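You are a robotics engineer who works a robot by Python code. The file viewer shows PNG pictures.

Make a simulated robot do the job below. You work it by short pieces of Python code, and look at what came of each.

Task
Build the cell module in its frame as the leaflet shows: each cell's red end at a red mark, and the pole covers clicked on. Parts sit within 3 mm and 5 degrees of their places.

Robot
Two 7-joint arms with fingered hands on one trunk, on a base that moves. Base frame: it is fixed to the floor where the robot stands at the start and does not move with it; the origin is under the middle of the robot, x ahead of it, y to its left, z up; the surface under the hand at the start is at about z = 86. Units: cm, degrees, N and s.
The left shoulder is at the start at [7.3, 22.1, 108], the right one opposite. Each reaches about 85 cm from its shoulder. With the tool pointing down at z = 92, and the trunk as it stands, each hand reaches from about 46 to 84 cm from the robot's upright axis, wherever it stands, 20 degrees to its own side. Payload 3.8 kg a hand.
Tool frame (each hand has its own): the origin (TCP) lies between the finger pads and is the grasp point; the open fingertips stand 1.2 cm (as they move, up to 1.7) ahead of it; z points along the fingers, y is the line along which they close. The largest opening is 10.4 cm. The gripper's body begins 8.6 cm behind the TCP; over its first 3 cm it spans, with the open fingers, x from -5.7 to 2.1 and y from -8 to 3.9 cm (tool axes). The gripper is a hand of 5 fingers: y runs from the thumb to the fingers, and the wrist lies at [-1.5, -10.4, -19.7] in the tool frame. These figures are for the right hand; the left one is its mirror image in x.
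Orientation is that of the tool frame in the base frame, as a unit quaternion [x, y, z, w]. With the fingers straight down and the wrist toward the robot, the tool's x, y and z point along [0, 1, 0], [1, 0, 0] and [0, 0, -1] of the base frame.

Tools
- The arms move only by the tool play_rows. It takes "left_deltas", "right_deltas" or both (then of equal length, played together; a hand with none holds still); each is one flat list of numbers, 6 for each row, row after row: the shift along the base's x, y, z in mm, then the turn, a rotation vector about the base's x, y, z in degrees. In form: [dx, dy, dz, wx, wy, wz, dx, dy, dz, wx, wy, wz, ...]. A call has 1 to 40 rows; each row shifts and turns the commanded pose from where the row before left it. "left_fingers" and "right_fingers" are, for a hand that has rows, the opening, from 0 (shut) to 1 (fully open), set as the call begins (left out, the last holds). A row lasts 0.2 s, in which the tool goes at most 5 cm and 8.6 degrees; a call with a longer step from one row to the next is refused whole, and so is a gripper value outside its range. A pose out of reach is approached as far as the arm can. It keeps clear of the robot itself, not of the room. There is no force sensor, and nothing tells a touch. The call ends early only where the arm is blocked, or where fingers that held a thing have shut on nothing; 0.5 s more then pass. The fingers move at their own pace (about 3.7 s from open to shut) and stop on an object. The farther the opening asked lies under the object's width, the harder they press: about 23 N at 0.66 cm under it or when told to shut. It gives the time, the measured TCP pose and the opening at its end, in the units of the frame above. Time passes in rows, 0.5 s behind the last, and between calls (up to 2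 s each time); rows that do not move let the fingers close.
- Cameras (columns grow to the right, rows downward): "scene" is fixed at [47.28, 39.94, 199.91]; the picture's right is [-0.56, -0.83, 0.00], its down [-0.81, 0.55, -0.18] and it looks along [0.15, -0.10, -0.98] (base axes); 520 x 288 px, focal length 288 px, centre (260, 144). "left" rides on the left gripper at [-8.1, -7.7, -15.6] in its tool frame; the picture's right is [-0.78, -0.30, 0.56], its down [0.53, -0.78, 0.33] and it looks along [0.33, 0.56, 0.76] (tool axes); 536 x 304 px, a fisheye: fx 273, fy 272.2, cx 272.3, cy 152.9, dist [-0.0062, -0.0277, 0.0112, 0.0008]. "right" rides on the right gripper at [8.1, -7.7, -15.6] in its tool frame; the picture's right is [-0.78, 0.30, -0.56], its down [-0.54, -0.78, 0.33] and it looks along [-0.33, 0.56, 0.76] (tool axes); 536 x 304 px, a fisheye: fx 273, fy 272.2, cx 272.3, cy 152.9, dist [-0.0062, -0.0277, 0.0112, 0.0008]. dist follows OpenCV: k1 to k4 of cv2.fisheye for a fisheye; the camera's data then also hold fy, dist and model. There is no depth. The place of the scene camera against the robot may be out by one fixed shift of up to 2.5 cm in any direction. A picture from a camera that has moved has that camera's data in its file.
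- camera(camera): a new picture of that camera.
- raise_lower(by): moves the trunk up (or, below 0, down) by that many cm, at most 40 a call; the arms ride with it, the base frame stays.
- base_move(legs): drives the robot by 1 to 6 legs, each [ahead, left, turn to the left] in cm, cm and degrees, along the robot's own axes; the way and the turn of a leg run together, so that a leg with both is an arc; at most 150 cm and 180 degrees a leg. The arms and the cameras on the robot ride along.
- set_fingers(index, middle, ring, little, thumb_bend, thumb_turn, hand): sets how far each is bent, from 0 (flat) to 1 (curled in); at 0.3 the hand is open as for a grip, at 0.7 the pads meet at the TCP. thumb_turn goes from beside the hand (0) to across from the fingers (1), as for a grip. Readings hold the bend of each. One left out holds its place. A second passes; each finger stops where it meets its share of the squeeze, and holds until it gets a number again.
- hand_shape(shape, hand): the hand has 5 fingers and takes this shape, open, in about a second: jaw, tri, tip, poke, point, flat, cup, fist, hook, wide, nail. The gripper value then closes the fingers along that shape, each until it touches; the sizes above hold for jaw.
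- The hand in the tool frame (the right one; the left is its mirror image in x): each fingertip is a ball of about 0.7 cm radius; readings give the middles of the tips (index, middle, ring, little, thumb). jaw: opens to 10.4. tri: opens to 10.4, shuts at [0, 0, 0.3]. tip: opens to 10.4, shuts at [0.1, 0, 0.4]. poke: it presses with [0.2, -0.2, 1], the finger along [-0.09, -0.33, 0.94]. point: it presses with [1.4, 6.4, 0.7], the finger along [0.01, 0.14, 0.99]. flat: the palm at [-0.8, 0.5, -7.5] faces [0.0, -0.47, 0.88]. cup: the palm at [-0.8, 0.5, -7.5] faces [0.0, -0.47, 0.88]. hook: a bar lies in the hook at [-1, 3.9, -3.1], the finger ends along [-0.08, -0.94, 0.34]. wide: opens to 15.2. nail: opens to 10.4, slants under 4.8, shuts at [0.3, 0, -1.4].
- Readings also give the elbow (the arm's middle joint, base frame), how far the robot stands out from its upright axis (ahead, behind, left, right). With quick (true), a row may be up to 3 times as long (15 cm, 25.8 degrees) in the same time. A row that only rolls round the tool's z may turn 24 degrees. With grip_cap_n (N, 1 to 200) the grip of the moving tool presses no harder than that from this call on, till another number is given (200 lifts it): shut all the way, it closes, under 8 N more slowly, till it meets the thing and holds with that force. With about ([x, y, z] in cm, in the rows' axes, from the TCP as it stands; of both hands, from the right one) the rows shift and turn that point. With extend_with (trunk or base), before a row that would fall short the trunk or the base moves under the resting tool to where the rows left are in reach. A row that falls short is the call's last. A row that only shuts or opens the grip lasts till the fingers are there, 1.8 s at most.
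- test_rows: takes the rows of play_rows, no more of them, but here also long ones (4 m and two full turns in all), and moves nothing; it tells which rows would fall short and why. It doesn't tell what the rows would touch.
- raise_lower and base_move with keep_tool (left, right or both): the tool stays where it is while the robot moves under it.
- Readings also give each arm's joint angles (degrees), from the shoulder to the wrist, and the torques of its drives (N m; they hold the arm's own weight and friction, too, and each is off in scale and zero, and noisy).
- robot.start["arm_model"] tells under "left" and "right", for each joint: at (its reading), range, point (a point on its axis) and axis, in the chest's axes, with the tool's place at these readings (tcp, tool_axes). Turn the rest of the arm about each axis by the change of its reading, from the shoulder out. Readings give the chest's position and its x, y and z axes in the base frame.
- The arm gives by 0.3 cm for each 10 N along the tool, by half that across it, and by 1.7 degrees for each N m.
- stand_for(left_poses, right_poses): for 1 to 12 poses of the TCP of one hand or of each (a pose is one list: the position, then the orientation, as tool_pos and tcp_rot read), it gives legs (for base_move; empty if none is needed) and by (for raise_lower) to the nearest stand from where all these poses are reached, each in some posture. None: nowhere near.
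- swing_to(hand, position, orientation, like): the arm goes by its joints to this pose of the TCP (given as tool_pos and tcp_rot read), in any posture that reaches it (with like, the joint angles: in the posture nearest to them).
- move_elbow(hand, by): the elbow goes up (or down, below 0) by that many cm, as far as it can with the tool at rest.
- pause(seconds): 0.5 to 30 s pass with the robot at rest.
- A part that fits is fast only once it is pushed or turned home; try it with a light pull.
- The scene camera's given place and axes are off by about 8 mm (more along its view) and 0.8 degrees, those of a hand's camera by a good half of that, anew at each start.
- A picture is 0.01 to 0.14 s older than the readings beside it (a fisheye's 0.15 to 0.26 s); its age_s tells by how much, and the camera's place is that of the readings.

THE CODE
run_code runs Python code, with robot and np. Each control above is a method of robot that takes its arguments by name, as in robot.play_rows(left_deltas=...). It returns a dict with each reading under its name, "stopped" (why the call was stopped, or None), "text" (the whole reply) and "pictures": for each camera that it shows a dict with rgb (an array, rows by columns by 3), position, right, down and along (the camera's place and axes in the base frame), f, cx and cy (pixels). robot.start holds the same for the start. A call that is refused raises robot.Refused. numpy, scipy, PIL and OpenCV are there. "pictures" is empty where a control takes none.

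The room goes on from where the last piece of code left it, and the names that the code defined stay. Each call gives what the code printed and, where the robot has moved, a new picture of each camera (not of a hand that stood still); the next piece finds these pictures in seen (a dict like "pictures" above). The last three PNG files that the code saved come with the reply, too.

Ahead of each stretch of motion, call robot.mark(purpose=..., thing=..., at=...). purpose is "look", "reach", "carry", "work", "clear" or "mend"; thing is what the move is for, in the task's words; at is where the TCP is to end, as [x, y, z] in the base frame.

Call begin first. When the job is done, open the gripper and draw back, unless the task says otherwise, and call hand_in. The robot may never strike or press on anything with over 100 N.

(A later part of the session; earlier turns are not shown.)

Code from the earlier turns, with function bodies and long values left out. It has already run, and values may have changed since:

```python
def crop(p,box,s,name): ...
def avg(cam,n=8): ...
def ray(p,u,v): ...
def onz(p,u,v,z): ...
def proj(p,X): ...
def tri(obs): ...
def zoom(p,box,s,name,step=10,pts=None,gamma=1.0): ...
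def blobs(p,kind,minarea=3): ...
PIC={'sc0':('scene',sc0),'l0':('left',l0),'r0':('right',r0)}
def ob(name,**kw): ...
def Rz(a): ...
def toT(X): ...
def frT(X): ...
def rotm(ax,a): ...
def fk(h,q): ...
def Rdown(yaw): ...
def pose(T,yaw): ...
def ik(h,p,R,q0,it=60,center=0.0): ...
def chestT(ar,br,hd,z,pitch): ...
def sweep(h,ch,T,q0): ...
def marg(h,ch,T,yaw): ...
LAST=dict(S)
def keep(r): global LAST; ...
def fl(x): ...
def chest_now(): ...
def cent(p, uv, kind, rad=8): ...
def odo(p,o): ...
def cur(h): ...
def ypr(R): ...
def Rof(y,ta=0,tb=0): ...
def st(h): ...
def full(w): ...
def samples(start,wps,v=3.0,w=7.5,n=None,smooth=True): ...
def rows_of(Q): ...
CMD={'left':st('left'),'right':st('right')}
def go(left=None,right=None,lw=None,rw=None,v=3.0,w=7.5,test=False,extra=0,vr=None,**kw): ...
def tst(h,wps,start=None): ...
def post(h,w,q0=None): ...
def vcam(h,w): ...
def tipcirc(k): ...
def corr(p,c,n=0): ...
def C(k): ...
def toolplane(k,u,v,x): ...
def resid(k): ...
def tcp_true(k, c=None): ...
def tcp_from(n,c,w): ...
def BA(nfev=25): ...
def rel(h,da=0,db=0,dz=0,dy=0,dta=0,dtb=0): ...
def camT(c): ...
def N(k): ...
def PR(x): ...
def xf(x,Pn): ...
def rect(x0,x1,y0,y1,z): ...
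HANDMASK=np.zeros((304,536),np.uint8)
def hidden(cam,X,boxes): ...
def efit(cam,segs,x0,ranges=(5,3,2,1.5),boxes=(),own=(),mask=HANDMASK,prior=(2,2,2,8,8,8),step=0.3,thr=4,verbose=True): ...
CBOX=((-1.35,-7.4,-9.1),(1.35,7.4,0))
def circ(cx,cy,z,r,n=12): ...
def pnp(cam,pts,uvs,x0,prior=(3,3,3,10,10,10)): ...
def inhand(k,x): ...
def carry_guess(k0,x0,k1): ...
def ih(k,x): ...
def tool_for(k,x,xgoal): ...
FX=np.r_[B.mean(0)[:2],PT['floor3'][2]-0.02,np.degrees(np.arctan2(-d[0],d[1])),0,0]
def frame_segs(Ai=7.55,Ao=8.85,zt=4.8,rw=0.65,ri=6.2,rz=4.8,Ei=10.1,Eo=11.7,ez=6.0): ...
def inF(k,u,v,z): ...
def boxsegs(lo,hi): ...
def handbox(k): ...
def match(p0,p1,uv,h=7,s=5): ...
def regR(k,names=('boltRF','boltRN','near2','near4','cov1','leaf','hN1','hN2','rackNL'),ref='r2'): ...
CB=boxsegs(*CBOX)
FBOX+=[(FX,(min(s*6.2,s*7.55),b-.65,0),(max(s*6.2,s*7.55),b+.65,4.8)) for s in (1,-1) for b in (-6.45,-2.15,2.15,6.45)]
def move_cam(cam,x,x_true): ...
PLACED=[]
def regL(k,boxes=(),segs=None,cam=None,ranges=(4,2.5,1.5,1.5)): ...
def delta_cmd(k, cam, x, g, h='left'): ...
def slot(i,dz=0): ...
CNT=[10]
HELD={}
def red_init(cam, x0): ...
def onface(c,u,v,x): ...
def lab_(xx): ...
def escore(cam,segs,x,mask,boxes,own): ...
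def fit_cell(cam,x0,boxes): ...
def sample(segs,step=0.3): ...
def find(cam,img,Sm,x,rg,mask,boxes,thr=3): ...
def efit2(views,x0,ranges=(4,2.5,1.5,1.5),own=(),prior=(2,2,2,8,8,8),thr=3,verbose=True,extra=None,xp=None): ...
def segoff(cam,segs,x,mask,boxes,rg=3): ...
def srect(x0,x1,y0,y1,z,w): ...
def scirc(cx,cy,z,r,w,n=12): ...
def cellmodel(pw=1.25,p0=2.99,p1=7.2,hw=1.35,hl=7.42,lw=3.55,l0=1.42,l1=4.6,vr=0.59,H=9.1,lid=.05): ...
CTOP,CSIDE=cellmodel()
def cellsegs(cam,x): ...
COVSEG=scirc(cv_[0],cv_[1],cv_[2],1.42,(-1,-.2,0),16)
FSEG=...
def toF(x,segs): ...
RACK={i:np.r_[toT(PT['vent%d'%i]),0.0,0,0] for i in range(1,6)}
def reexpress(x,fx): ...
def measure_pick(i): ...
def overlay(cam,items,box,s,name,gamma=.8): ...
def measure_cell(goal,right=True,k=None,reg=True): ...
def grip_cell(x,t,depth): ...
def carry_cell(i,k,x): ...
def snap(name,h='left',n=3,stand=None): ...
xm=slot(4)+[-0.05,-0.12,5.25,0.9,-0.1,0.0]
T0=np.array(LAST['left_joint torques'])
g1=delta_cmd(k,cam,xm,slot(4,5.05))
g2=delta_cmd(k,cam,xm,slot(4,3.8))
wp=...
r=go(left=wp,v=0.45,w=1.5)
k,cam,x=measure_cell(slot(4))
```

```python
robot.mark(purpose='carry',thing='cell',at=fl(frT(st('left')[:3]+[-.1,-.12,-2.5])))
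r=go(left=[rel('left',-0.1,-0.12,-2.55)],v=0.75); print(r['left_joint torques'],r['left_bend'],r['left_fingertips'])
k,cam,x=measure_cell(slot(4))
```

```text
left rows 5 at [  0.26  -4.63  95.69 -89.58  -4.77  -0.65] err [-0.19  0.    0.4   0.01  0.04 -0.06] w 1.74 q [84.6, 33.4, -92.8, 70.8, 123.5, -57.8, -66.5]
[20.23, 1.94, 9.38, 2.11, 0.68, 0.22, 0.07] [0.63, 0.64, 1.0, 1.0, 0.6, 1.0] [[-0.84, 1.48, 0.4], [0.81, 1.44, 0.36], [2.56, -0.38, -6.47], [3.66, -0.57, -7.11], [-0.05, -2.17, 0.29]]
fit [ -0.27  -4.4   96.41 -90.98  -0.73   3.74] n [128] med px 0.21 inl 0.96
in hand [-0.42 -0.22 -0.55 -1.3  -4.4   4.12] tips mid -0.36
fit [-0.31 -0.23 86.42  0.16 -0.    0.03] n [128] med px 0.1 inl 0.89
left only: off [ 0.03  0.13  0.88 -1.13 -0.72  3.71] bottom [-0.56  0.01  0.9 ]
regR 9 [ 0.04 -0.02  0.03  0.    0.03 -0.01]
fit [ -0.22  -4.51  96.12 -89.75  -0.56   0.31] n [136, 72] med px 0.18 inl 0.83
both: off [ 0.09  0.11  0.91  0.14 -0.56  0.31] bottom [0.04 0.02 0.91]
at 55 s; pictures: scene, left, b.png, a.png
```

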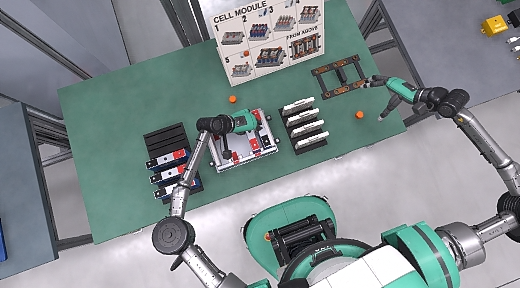

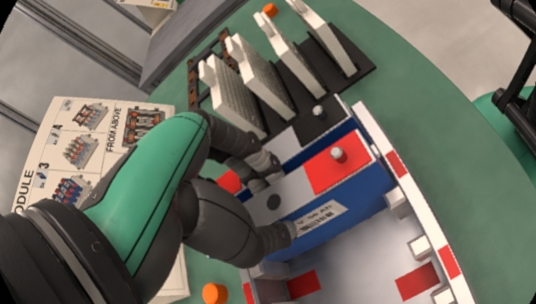

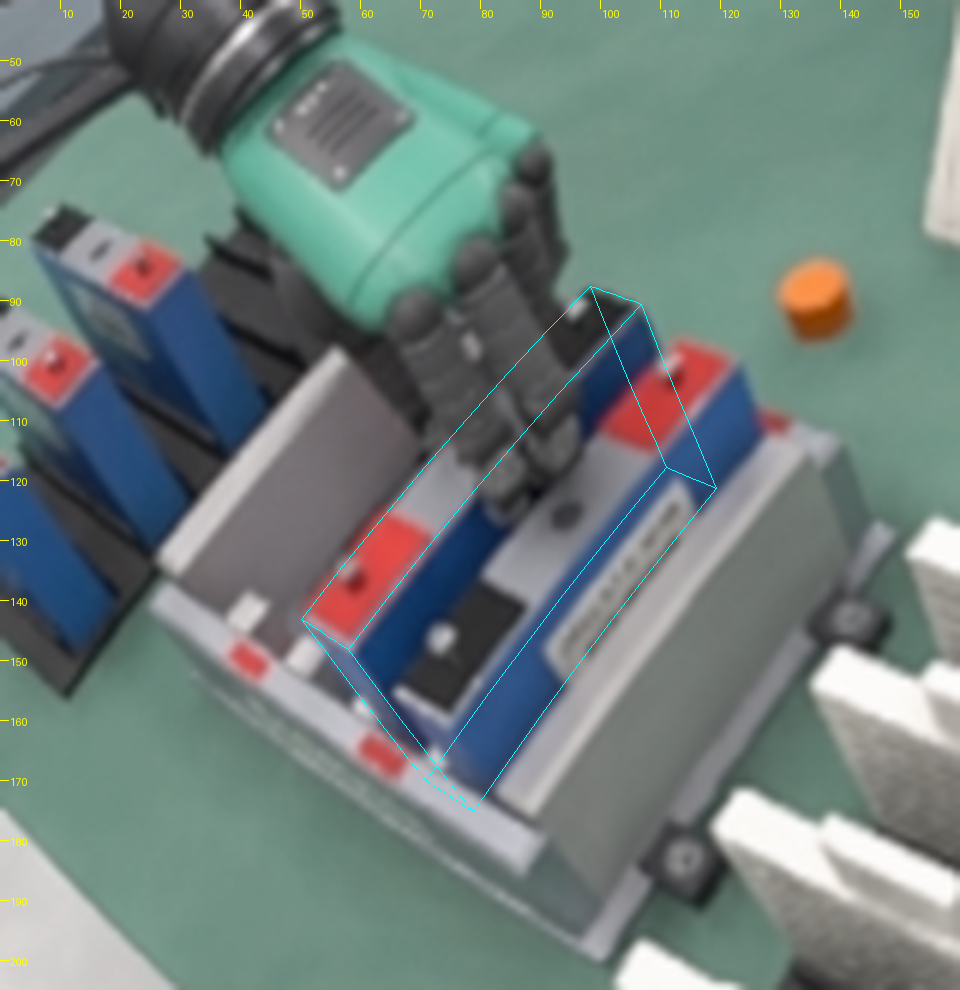

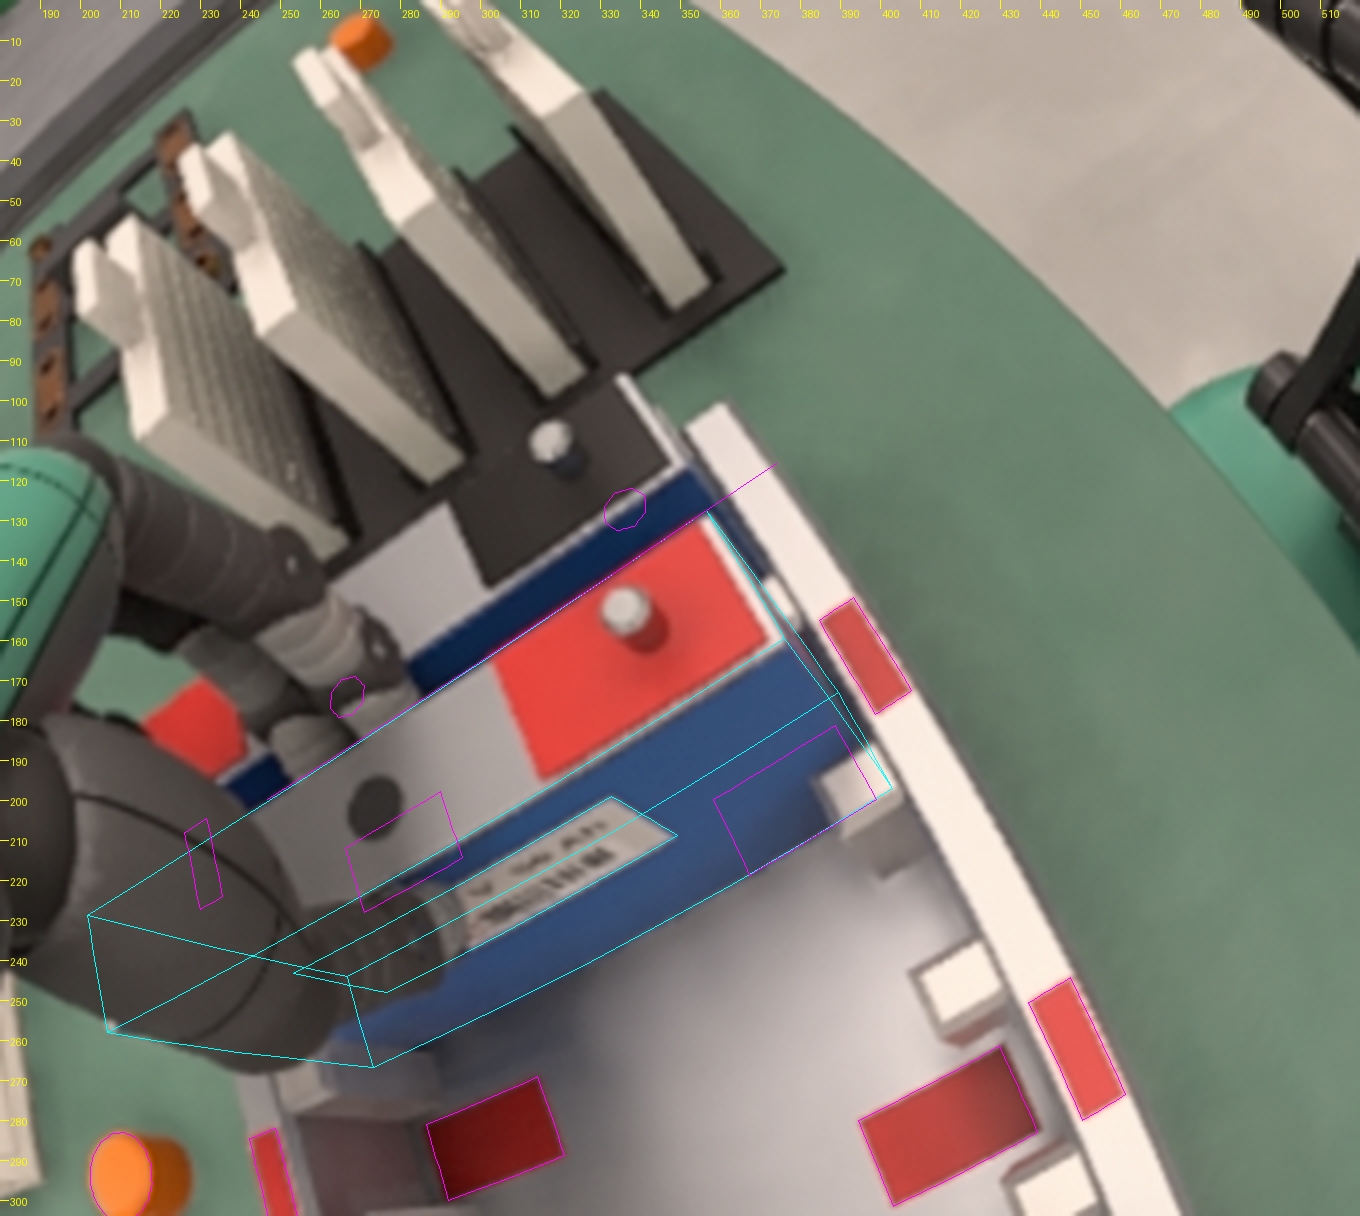

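```python
robot.mark(purpose='clear',thing='cell',at=fl(frT(rel('left',dz=3.6)[:3])))
r=keep(robot.set_fingers(hand='left',thumb_bend=0.53,index=0.61,middle=0.62)); print(r['left_fingertips'],r['left_joint torques'],st('left'))
def check_placed(idx,right=True):
    CNT[0]+=1; k='l%d'%CNT[0]; snap(k); cam,fx=regL(k,[(slot(i),)+CBOX for i in idx],ranges=(7,5,3,1.5,1.5))
    kr='r'+k[1:]; snap(kr,'right'); cr=regR(kr); hb=handbox(k); out={}
    for i in idx:
        oth=[(slot(j),)+CBOX for j in idx if j!=i]; x=slot(i)
        x=efit2([(cam,cellsegs(cam,x),HANDMASK,FBOX+oth),(cr,cellsegs(cr,x),None,hb+FBOX+oth)],x,own=[CBOX],ranges=(5,3,2,1.5),prior=(.3,.3,.3,1,1,1),verbose=False); out[i]=x; print(i,'off',x-slot(i))
    overlay(cam,[(x,CB[4:8]) for x in out.values()],(180,0,520,304),4,'a.png'); overlay(cr,[(x,CB[4:8]) for x in out.values()],(0,40,160,205),6,'b.png')
    return out
check_placed([5,4]);
```

```text
[[-0.87, 1.79, 0.37], [0.79, 1.41, 0.52], [2.56, -0.38, -6.47], [3.66, -0.57, -7.11], [0.35, -2.93, 0.33]] [16.86, 1.71, 6.42, 1.22, 0.07, 0.16, 0.08] [  0.18  -4.72  95.86 -89.58  -4.97  -0.91]
fit [-0.28 -0.3  86.35  0.01  0.09  0.11] n [125] med px 0.11 inl 0.89
regR 8 [ 0.    0.06  0.01 -0.04  0.   -0.01]
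5 off [ 0.02 -0.07  0.03 -0.19  1.69 -1.04]
4 off [ 0.03  0.18  0.07  0.07 -1.78  0.62]
at 56 s; pictures: scene, left, a.png, b.png
```

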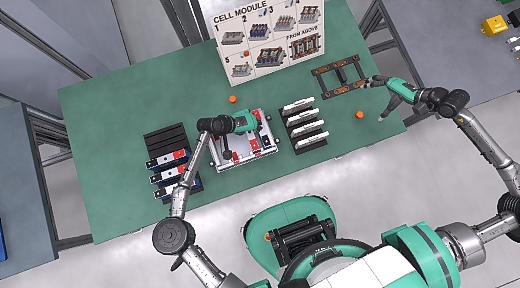

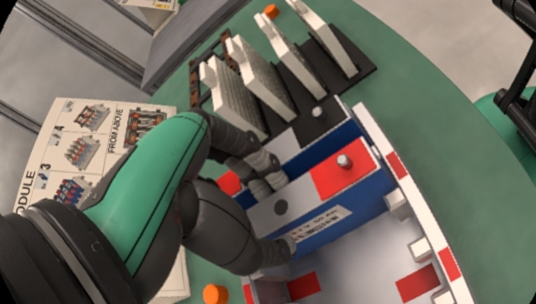

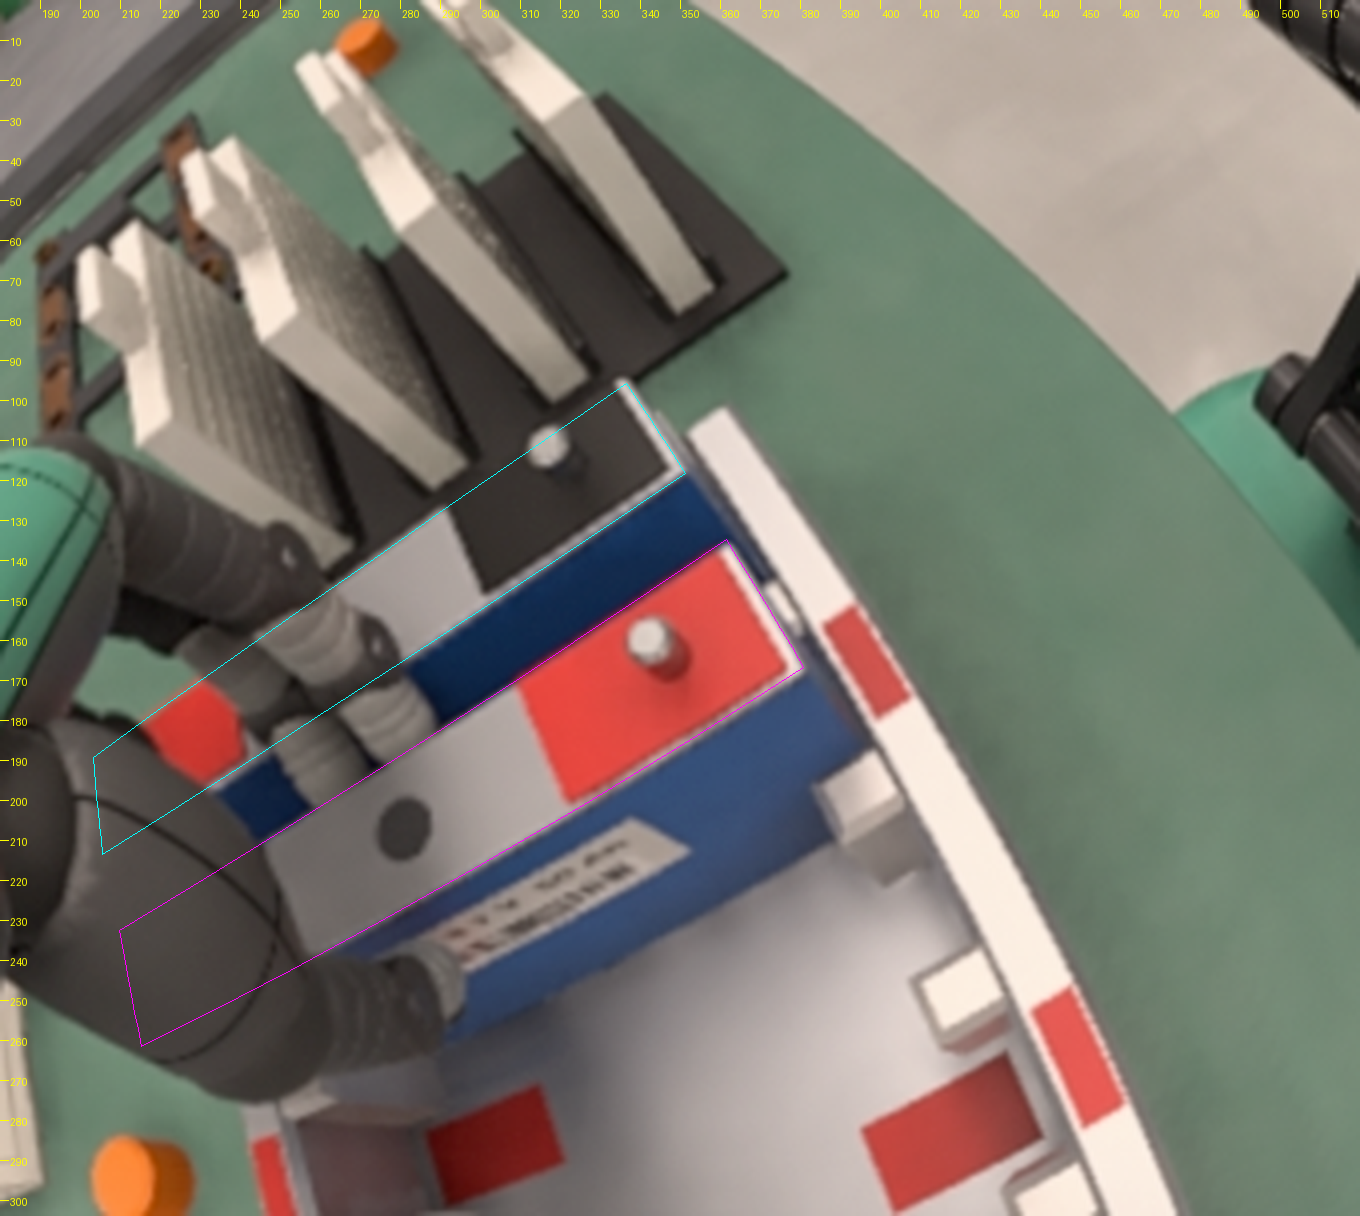

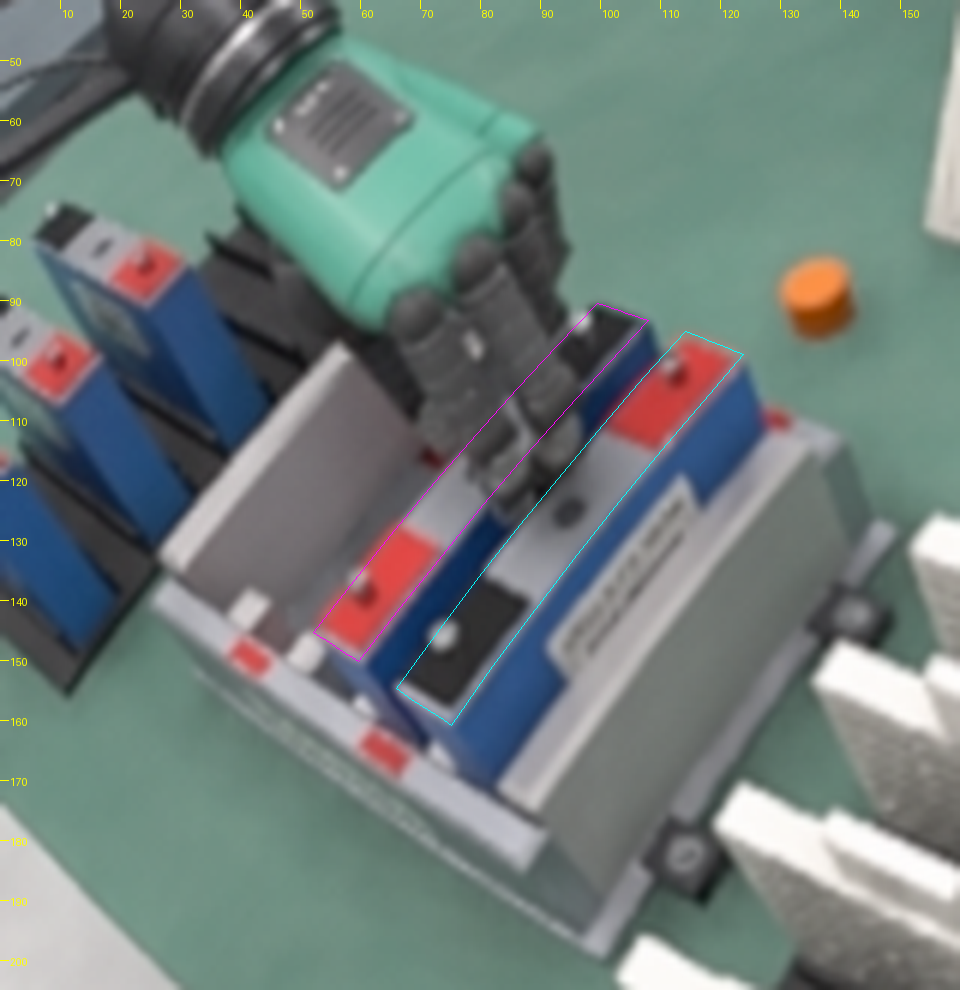

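```python
PLACED.append((slot(4),)+CBOX)
r=go(left=[rel('left',dz=1.6)],v=0.9)
robot.mark(purpose='reach',thing='cell',at=fl(frT([0.8,27.73,94.7])))
wp=[rel('left',dz=2.2),[0.8,25,99,-6,0,-3],[0.95,27.85,97.3,0,0,-3]]
t=go(left=wp,v=[2,3.2,1.5],test=True).split('\n')[0]; print(t)
if t.startswith('every'): r=go(left=wp,v=[2,3.2,1.5],lw=3.6)
print(r['left_fingertips'],r['left_shape'])
print(go(left=[rel('left',dz=-2.5),rel('left',dz=8.7),[0,3,105.6,90,3,0],[0,0,105.6,90,3,0],[0,0,95,90,3,0]],v=3,w=7,test=True).split('\n')[0])
```

```text
left rows 3 at [  0.11  -4.69  97.09 -89.58  -4.66  -0.63] err [-0.34 -0.06  0.2   0.01  0.15 -0.04] w 3.38 q [85.6, 33.9, -92.2, 72.0, 123.1, -58.7, -64.8]
every row is in reach
left rows 16 at [ 0.73 27.88 97.48  0.08  0.08 -3.09] err [-0.22  0.03  0.18  0.08  0.08 -0.09] w 3.58 q [98.8, 74.9, -108.9, 97.7, 67.6, -40.8, 34.3]
[[-1.0, 2.52, 0.32], [0.79, 2.51, 0.35], [2.54, -0.63, -5.44], [3.6, -0.81, -6.2], [0.01, -2.59, 0.35]] tri
every row is in reach
at 61 s; pictures: scene, left
```

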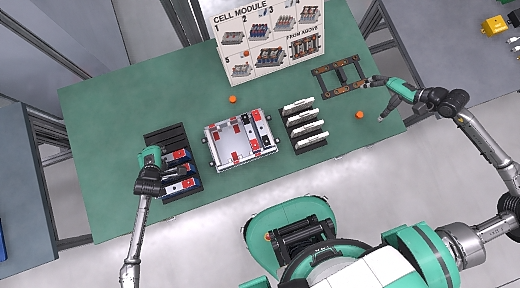

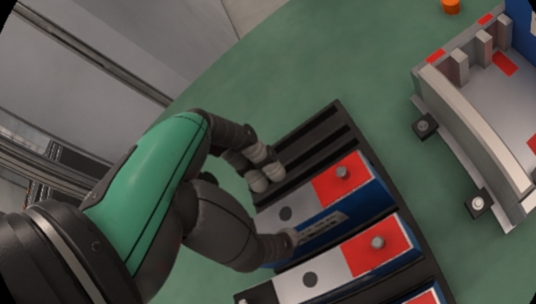

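```python
k,x,t=measure_pick(3)
```

```text
fit [ 0.25  0.3  85.85  1.03  0.32 -0.11] n [173] med px 0.24 inl 0.9
fit [ 0.56 27.7  95.29  0.68 -0.11  0.02] n [114] med px 0.2 inl 0.83
tcp true [ 0.64 27.27 97.58 -0.82 -0.22 -2.93] cell - tcp [-0.07  0.43 -2.28]
at 61 s; pictures: a.png
```

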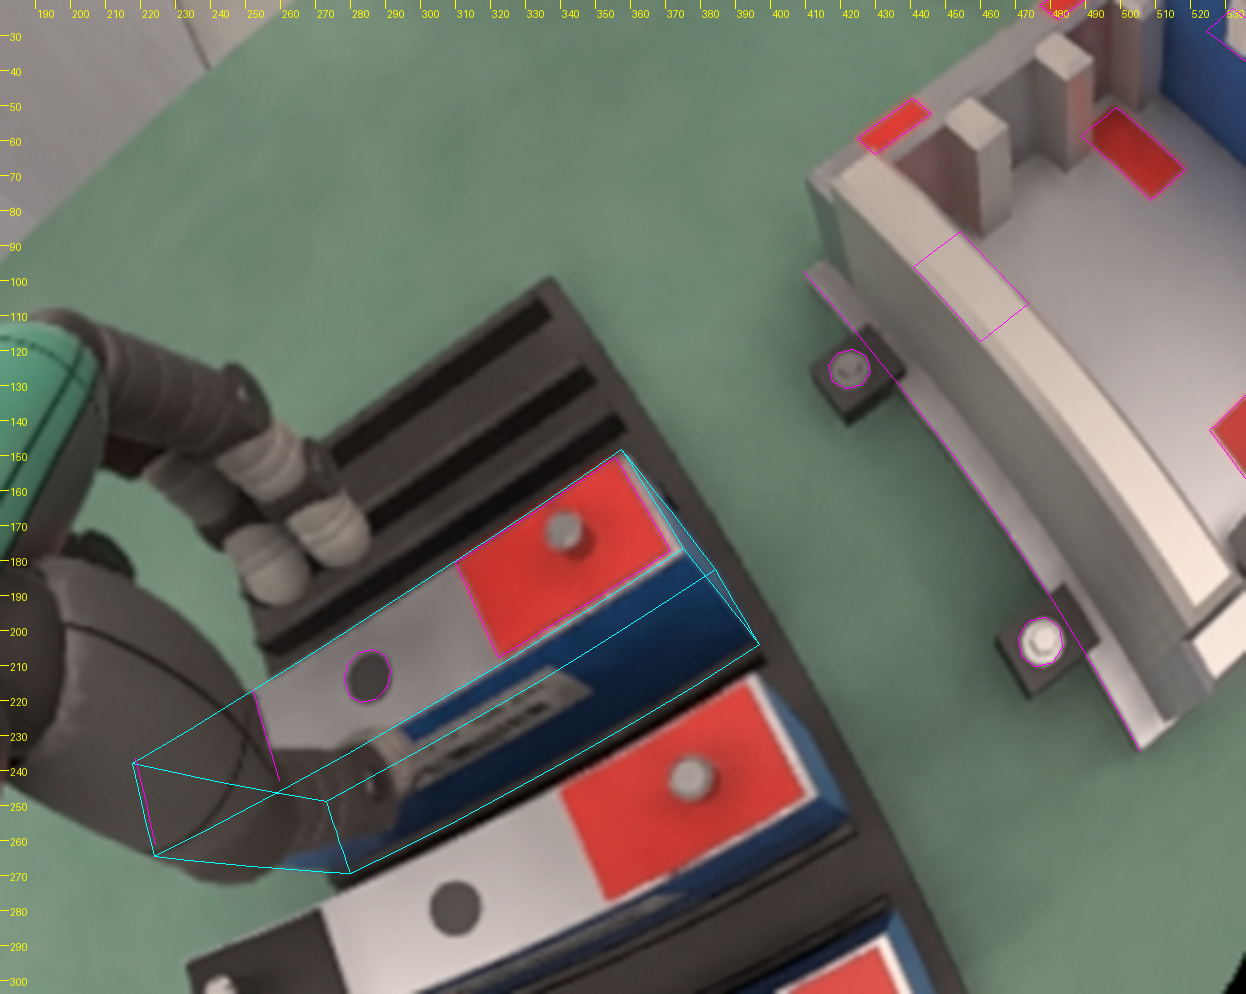

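```python
print(LAST['time']); r=keep(robot.pause(seconds=0.5)); print(r['time'],st('left'))
k,x,t=measure_pick(3)
```

```text
61.2
61.7 [ 0.73 27.86 97.52 -0.02  0.24 -3.08]
fit [-0.32 -0.25 86.32  0.01  0.15 -0.03] n [182] med px 0.28 inl 0.92
fit [ 0.58 27.71 95.28  0.7  -0.1   0.01] n [116] med px 0.22 inl 0.84
tcp true [ 0.69 27.77 97.22  0.13  0.11 -3.04] cell - tcp [-0.11 -0.05 -1.93]
at 62 s; pictures: scene, a.png
```

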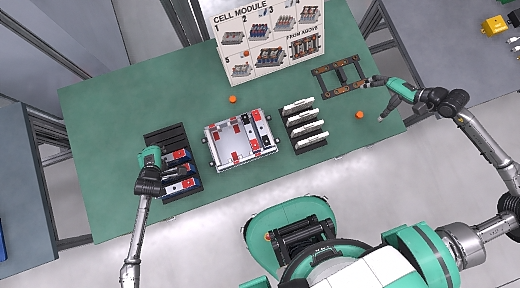

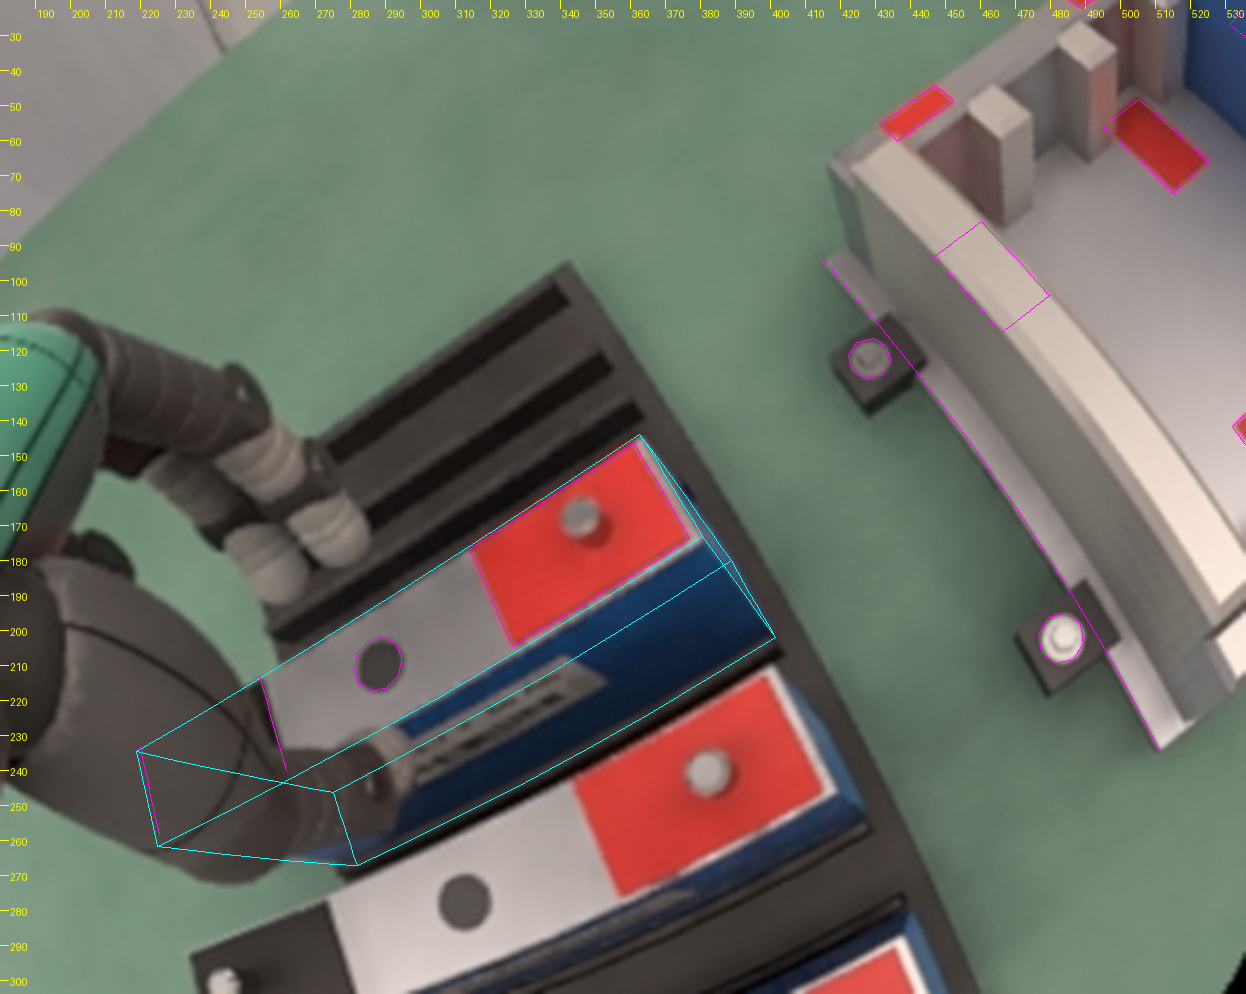

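```python
def grip_cell(x,t,depth):
    d=x[:3]-t[:3]+[0.12,0,-depth]
    r=go(left=[rel('left',d[0],d[1],-0.5,x[3]-t[3]),rel('left',*d,x[3]-t[3])],v=[0.8,1.2])
    if st('left')[2]-CMD['left'][2]>0.4: print('held up',r['left_joint torques']); return False
    r=go(left=[CMD['left']],lw=1.9); print(r['left_fingertips'],r['left_joint torques'])
    w=st('left'); PIC['g']=('left',{'tcp':w}); HELD.update(k='g',x=np.r_[w[:3]+[-.15,0,depth],w[3],0,0])
    return 1.4<r['left_width']<2.6
def carry_cell(i,k,x):
    g=tool_for(k,x,slot(i,6.8 if i in(1,5) else 5.7)+[0.3,0.15,0,0,0,0])
    top=CMD['left'].copy(); top[2]=106; mid=g.copy(); mid[2]=105.6
    m1=top+(mid-top)*0.85; m1[3:]=mid[3:]
    wp=[top,m1,mid,g]; kw=dict(v=[2.2,2.6,2.0,1.4],w=6.5)
    t=go(left=wp,test=True,**kw).split('\n')[0]; print(t)
    if t.startswith('every'): go(left=wp,extra=2,**kw); return True
x[3]=0.3; x[0]=0.62
if grip_cell(x,t,0.55):
    robot.mark(purpose='carry',thing='cell',at=fl(frT(slot(3,-0.5)[:3])))
    r=go(left=[rel('left',dz=2.2)],v=0.9); print(r['left_joint torques'],r['left_fingertips'])
    k,cam,x=measure_cell(slot(3),reg=False)
    q=ih(k,x)
    if -1<q[2]<-0.3 and abs(q[4])<3 and carry_cell(3,k,x):
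        print(LAST['left_joint torques'],LAST['left_fingertips']); k,cam,x=measure_cell(slot(3))
```

```text
left rows 4 at [ 0.63 27.78 95.02 -0.02  0.24 -3.08] err [-0.37 -0.01  0.2  -0.18  0.24 -0.08] w 3.58 q [95.8, 73.7, -109.6, 96.3, 65.0, -37.7, 36.5]
left rows 2 at [ 0.62 27.77 94.99 -0.18  0.31 -2.98] err [-0.37 -0.03  0.17 -0.34  0.31  0.02] w 2.17 q [95.8, 73.8, -109.6, 96.3, 65.0, -37.6, 36.4]
[[-0.87, 1.66, 0.47], [0.9, 1.73, 0.37], [2.53, -0.79, -6.08], [3.67, -0.84, -6.74], [-0.01, -1.93, 0.17]] [13.93, 1.58, 9.11, 1.27, -0.2, 0.49, 0.07]
STOPPED stopped in row 4 (left hand): the held thing left the tool; the commanded pose is now the measured one
left rows 4 at [ 0.64 27.91 97.19 -0.02  0.24 -3.08] err [-0.36  0.11  0.17 -0.18  0.24 -0.08] w 1.71 q [99.9, 74.4, -111.1, 97.2, 67.4, -39.8, 34.8]
[13.31, 0.63, 9.16, 0.99, -0.21, 0.6, 0.11] [[-0.77, 1.68, 0.4], [0.91, 1.63, 0.32], [2.5, -0.72, -5.79], [3.68, -0.79, -6.33], [0.03, -1.75, 0.26]]
fit [ 0.29 27.77 97.41  0.25  0.38  1.27] n [92] med px 0.09 inl 0.97
in hand [-0.11 -0.33 -0.47  0.21  0.05  4.32] tips mid -0.05
every row is in reach
left rows 27 at [ -0.03   0.11 100.32  89.61   4.61   0.13] err [ 0.1  -0.08 -0.15 -0.3   0.29  0.18] w 1.77 q [102.5, 7.0, -114.5, 66.1, 84.4, -107.0, 143.4]
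[20.47, 2.28, 6.22, -0.95, -0.28, -0.7, 0.05] [[-0.77, 1.68, 0.4], [0.91, 1.63, 0.32], [2.53, -0.66, -5.49], [3.69, -0.75, -6.18], [0.03, -1.75, 0.26]]
fit [  0.38  -0.3  101.08  95.87  -0.14   1.29] n [32] med px 0.29 inl 0.72
in hand [-0.42 -0.41 -0.86  6.26  1.14  4.71] tips mid -0.05
fit [-0.31 -0.28 86.26 -0.01 -0.07 -0.11] n [69] med px 0.1 inl 0.93
left only: off [ 0.71 -0.04  5.72  5.89 -0.07  1.4 ] bottom [ 0.49 -0.05  5.72]
regR 9 [-0.    0.03  0.03 -0.04  0.04 -0.  ]
fit [  0.42  -0.42 101.04  96.82  -0.     2.74] n [38, 33] med px 0.38 inl 0.79
both: off [ 0.73 -0.1   5.83  6.7  -0.    2.74] bottom [ 0.3  -0.1   5.84]
at 71 s; pictures: scene, left, b.png, a.png
```

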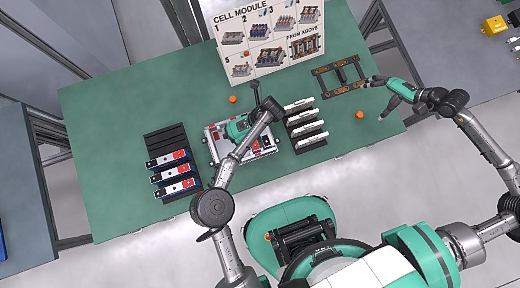

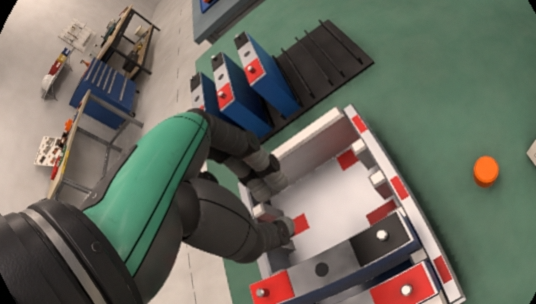

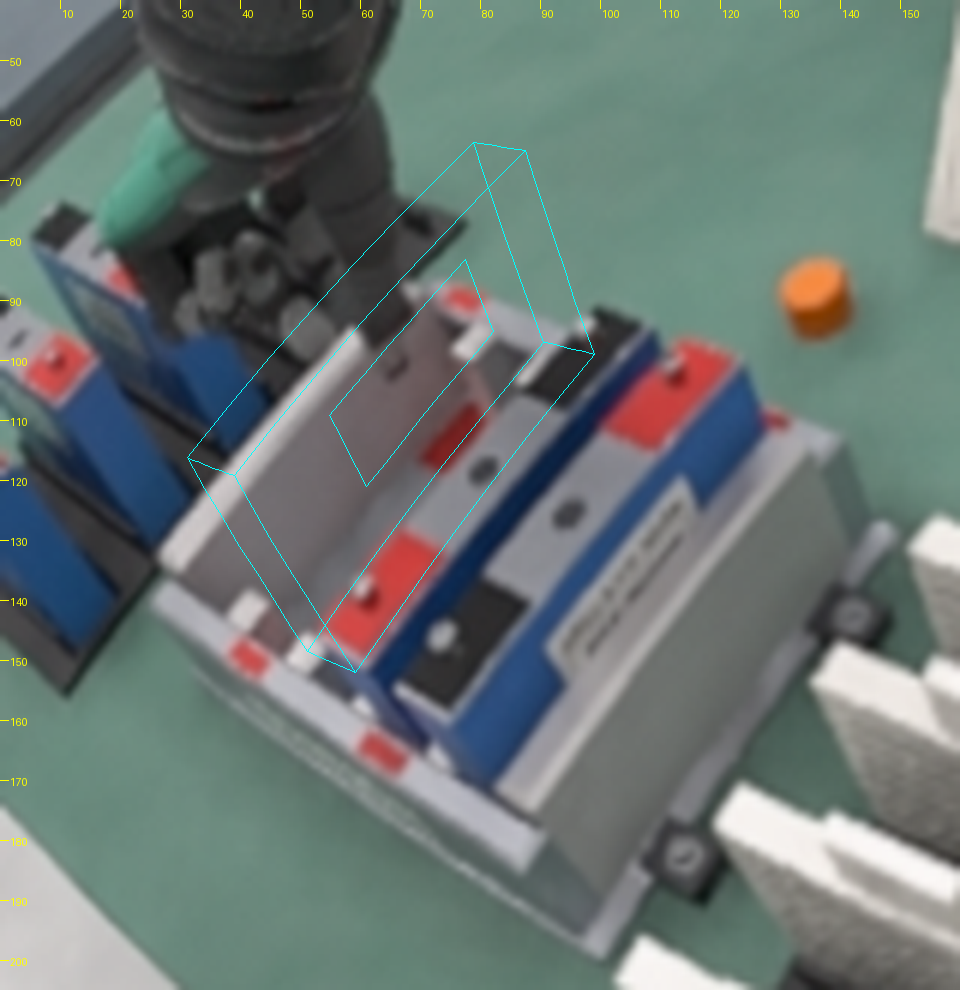

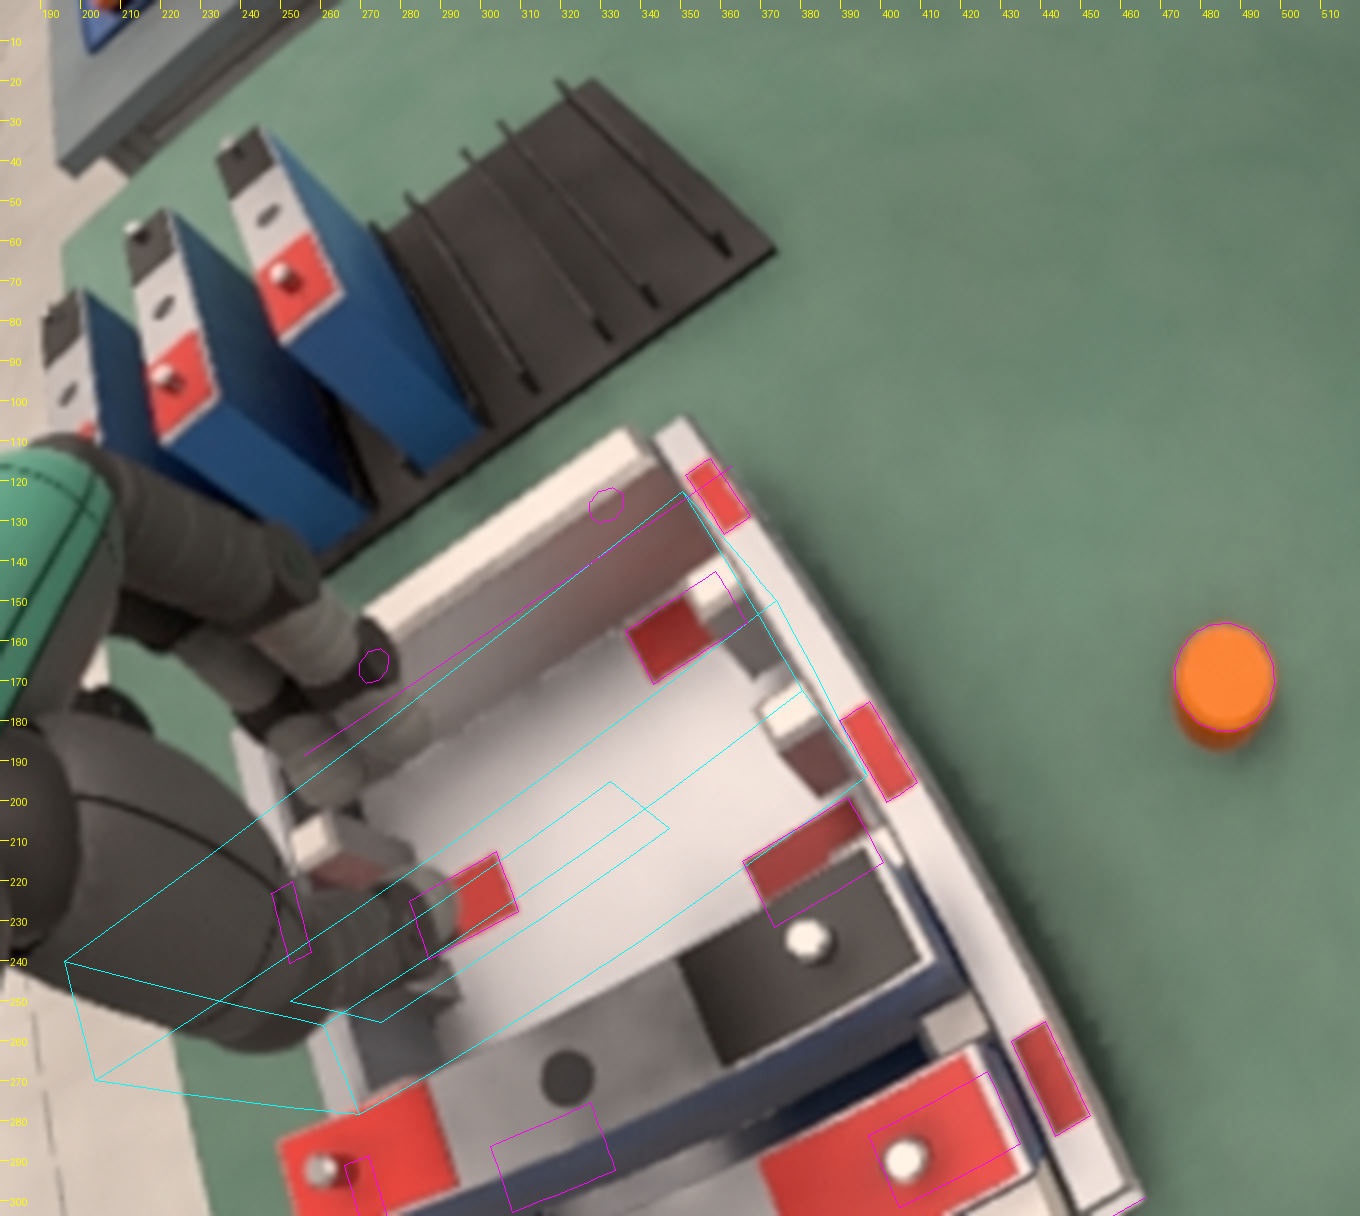

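```python
robot.mark(purpose='mend',thing='cell',at=fl(frT([0.8,27.73,94.5])))
wp=[[0.8,25,99,6,0,-3],[1.0,27.8,97.3,0,0,-3]]
t=go(left=wp,v=[3.2,1.5],test=True).split('\n')[0]; print(t)
if t.startswith('every'): r=go(left=wp,v=[3.2,1.5],lw=3.6,extra=2)
def measure_pick(i):
    CNT[0]+=1; k='l%d'%CNT[0]; snap(k); n=N(k)
    bx=[(RACK[j],)+CBOX for j in range(1,i+1)]; segs=FSEG+COVSEG
    cam,fx=regL(k,bx,segs,ranges=(6,4,2.5,1.5))
    x=efit2([(cam,CTOP+CSIDE[-1][2:],HANDMASK,bx[:-1])],RACK[i],own=[CBOX],prior=(.3,.3,.02,1,.05,.05),ranges=(7,5,3,2,1.5))
    t=reexpress(PIC[k][1]['tcp'],fx); print('tcp true',t,'cell - tcp',x[:3]-t[:3])
    overlay(cam,[(x,CB),(FX,segs)],(180,20,536,304),3.5,'a.png')
    return k,x,t
k,x,t=measure_pick(3)
```

```text
every row is in reach
left rows 17 at [ 1.1  27.75 97.43  0.08  0.13 -2.84] err [ 0.1  -0.05  0.13  0.08  0.13  0.16] w 3.47 q [110.2, 72.0, -123.5, 96.2, 70.1, -37.1, 36.1]
fit [-0.44 -0.29 86.45  0.18  0.03  0.02] n [131] med px 0.17 inl 0.96
fit [ 0.67 27.73 95.26  0.49 -0.    0.01] n [90] med px 0.18 inl 0.99
tcp true [ 1.27 27.67 96.97  0.03  0.12 -2.89] cell - tcp [-0.6   0.06 -1.71]
at 75 s; pictures: scene, left, a.png
```

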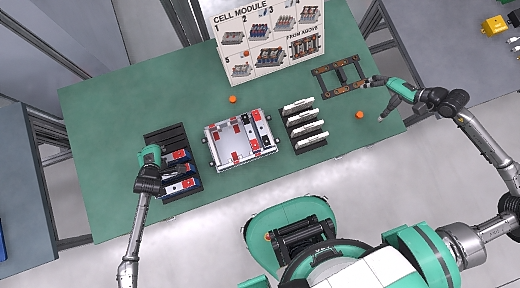

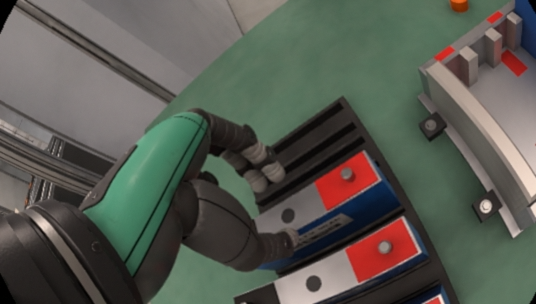

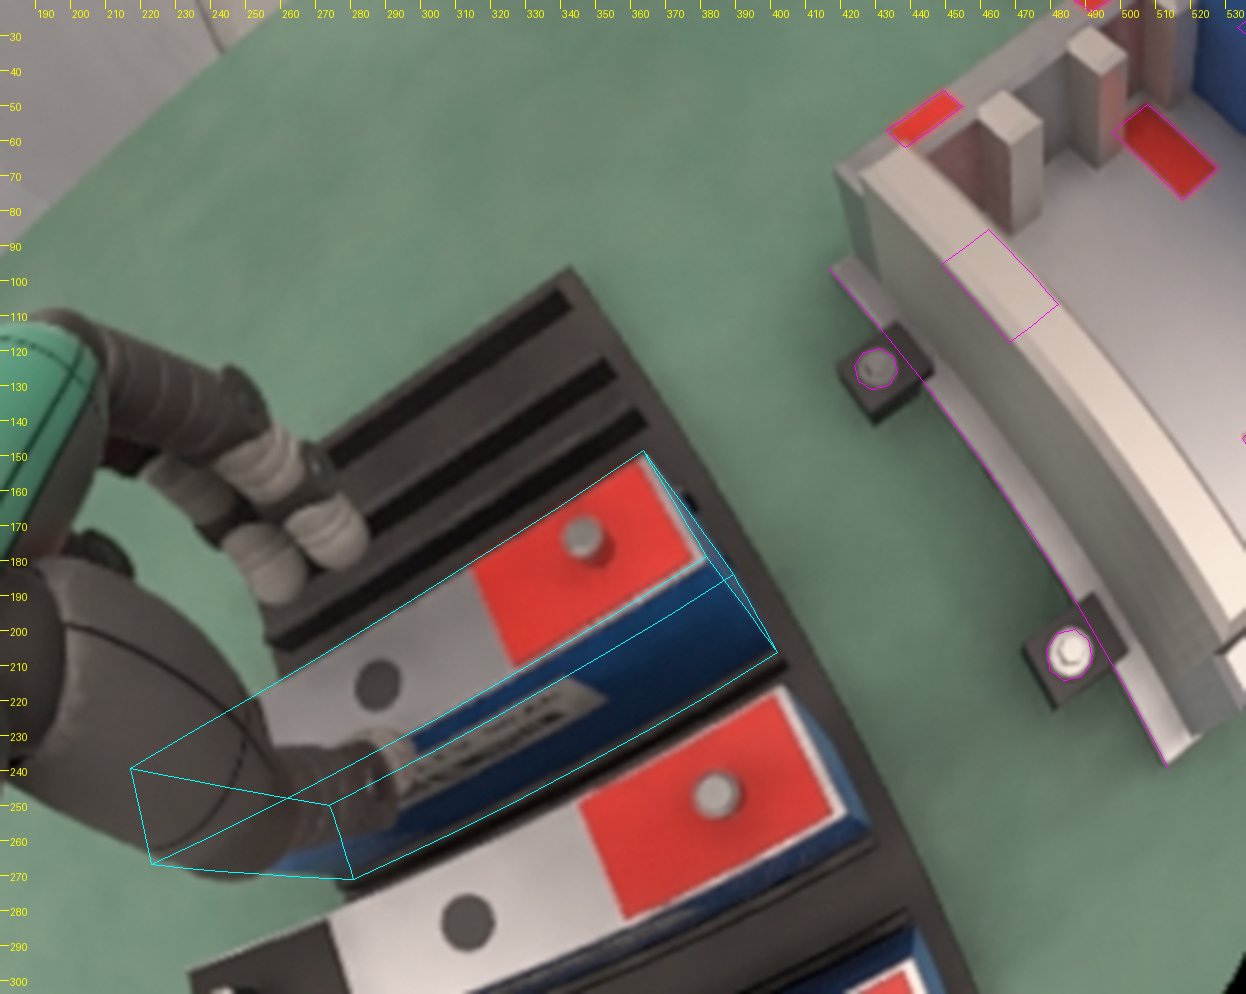

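```python
def grip_at(a,b,z,yaw):
    w=CMD['left'].copy(); w[[0,1,3]]=a,b,yaw; w1=w.copy(); w1[2]-=0.5; w[2]=z
    r=go(left=[w1,w],v=[0.8,1.2])
    if r['stopped'] or st('left')[2]-z>0.4: print('held up',r['left_joint torques']); return False
    r=go(left=[CMD['left']],lw=0,extra=1); print(r['left_fingertips'],r['left_joint torques']); t0=r['left_joint torques'][0]
    w=st('left'); PIC['g']=('left',{'tcp':w}); HELD.update(k='g',x=np.r_[w[0]-.2,w[1],95.5,w[3],0,0])
    if not 1.4<r['left_width']<2.6: return False
    return t0
def lift_check(i,t0):
    robot.mark(purpose='carry',thing='cell',at=fl(frT(slot(i,-0.5)[:3])))
    r=go(left=[rel('left',dz=2.2)],v=0.8); print(r['left_joint torques'],r['left_fingertips'])
    k,cam,x=measure_cell(slot(i),reg=False); q=ih(k,x)
    return (k,x) if (not r['stopped'] and r['left_joint torques'][0]-t0>2.5 and -1.3<q[2]<-0.5 and abs(q[4])<3) else None
t0=grip_at(0.8,27.8,94.52,0.2)
if t0:
    o=lift_check(3,t0)
    if o and carry_cell(3,*o):
        print(LAST['left_joint torques'],LAST['left_fingertips']); k,cam,x=measure_cell(slot(3))
```

```text
left rows 4 at [ 1.03 27.67 94.49  0.08  0.13 -2.84] err [ 0.23 -0.13 -0.03 -0.12  0.13  0.16] w 3.47 q [106.5, 71.1, -123.9, 95.2, 66.6, -33.6, 39.3]
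left rows 3 at [ 1.06 27.69 94.5   0.08  0.13 -2.84] err [ 0.26 -0.11 -0.02 -0.12  0.13  0.16] w 1.62 q [106.5, 71.1, -123.9, 95.2, 66.6, -33.6, 39.4]
[[-0.91, 1.37, 0.53], [0.82, 1.52, 0.41], [2.5, -0.74, -6.26], [3.63, -0.71, -6.8], [-0.09, -2.06, 0.2]] [13.5, 0.22, 8.37, 0.72, -0.19, 0.38, 0.08]
left rows 4 at [ 0.9  27.66 96.75  0.08  0.2  -2.75] err [ 0.1  -0.14  0.03 -0.12  0.2   0.25] w 1.53 q [108.6, 72.4, -122.2, 96.9, 68.6, -37.1, 37.1]
[18.83, -0.15, 12.61, 0.26, -0.43, 1.29, 0.14] [[-0.91, 1.37, 0.53], [0.83, 1.37, 0.4], [2.53, -0.47, -6.67], [3.67, -0.63, -7.07], [-0.01, -2.24, 0.33]]
fit [ 0.46 27.7  97.86 -0.39 -0.25  0.2 ] n [147] med px 0.2 inl 0.93
in hand [ 0.08 -0.39 -1.2  -0.47 -0.24  2.91] tips mid -0.44
every row is in reach
left rows 28 at [ 0.19  0.13 99.81 90.55  2.97  0.29] err [ 0.13 -0.16  0.07 -0.04  0.06  0.02] w 1.52 q [103.0, 7.3, -115.7, 65.8, 86.6, -105.0, 143.9]
[24.7, 2.45, 7.62, -1.71, -0.76, -1.29, 0.08] [[-0.91, 1.37, 0.53], [0.83, 1.37, 0.4], [2.53, -0.47, -6.67], [3.67, -0.63, -7.07], [-0.01, -2.24, 0.33]]
fit [  0.09  -0.19 100.86  89.99   0.25  -0.09] n [146] med px 0.19 inl 0.92
in hand [ 0.1  -0.4  -1.19 -0.51 -0.43  2.47] tips mid -0.44
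fit [-0.24 -0.15 86.3   0.05 -0.17  0.  ] n [68] med px 0.1 inl 0.99
left only: off [ 0.34 -0.08  5.45 -0.05  0.42 -0.09] bottom [ 0.35 -0.02  5.45]
regR 9 [-0.    0.03  0.09  0.    0.04  0.  ]
fit [  0.02  -0.37 100.59  90.1    0.33  -0.05] n [146, 92] med px 0.19 inl 0.98
both: off [ 0.34 -0.05  5.38 -0.02  0.33 -0.05] bottom [0.35 0.   5.38]
at 86 s; pictures: scene, left, b.png, a.png
```

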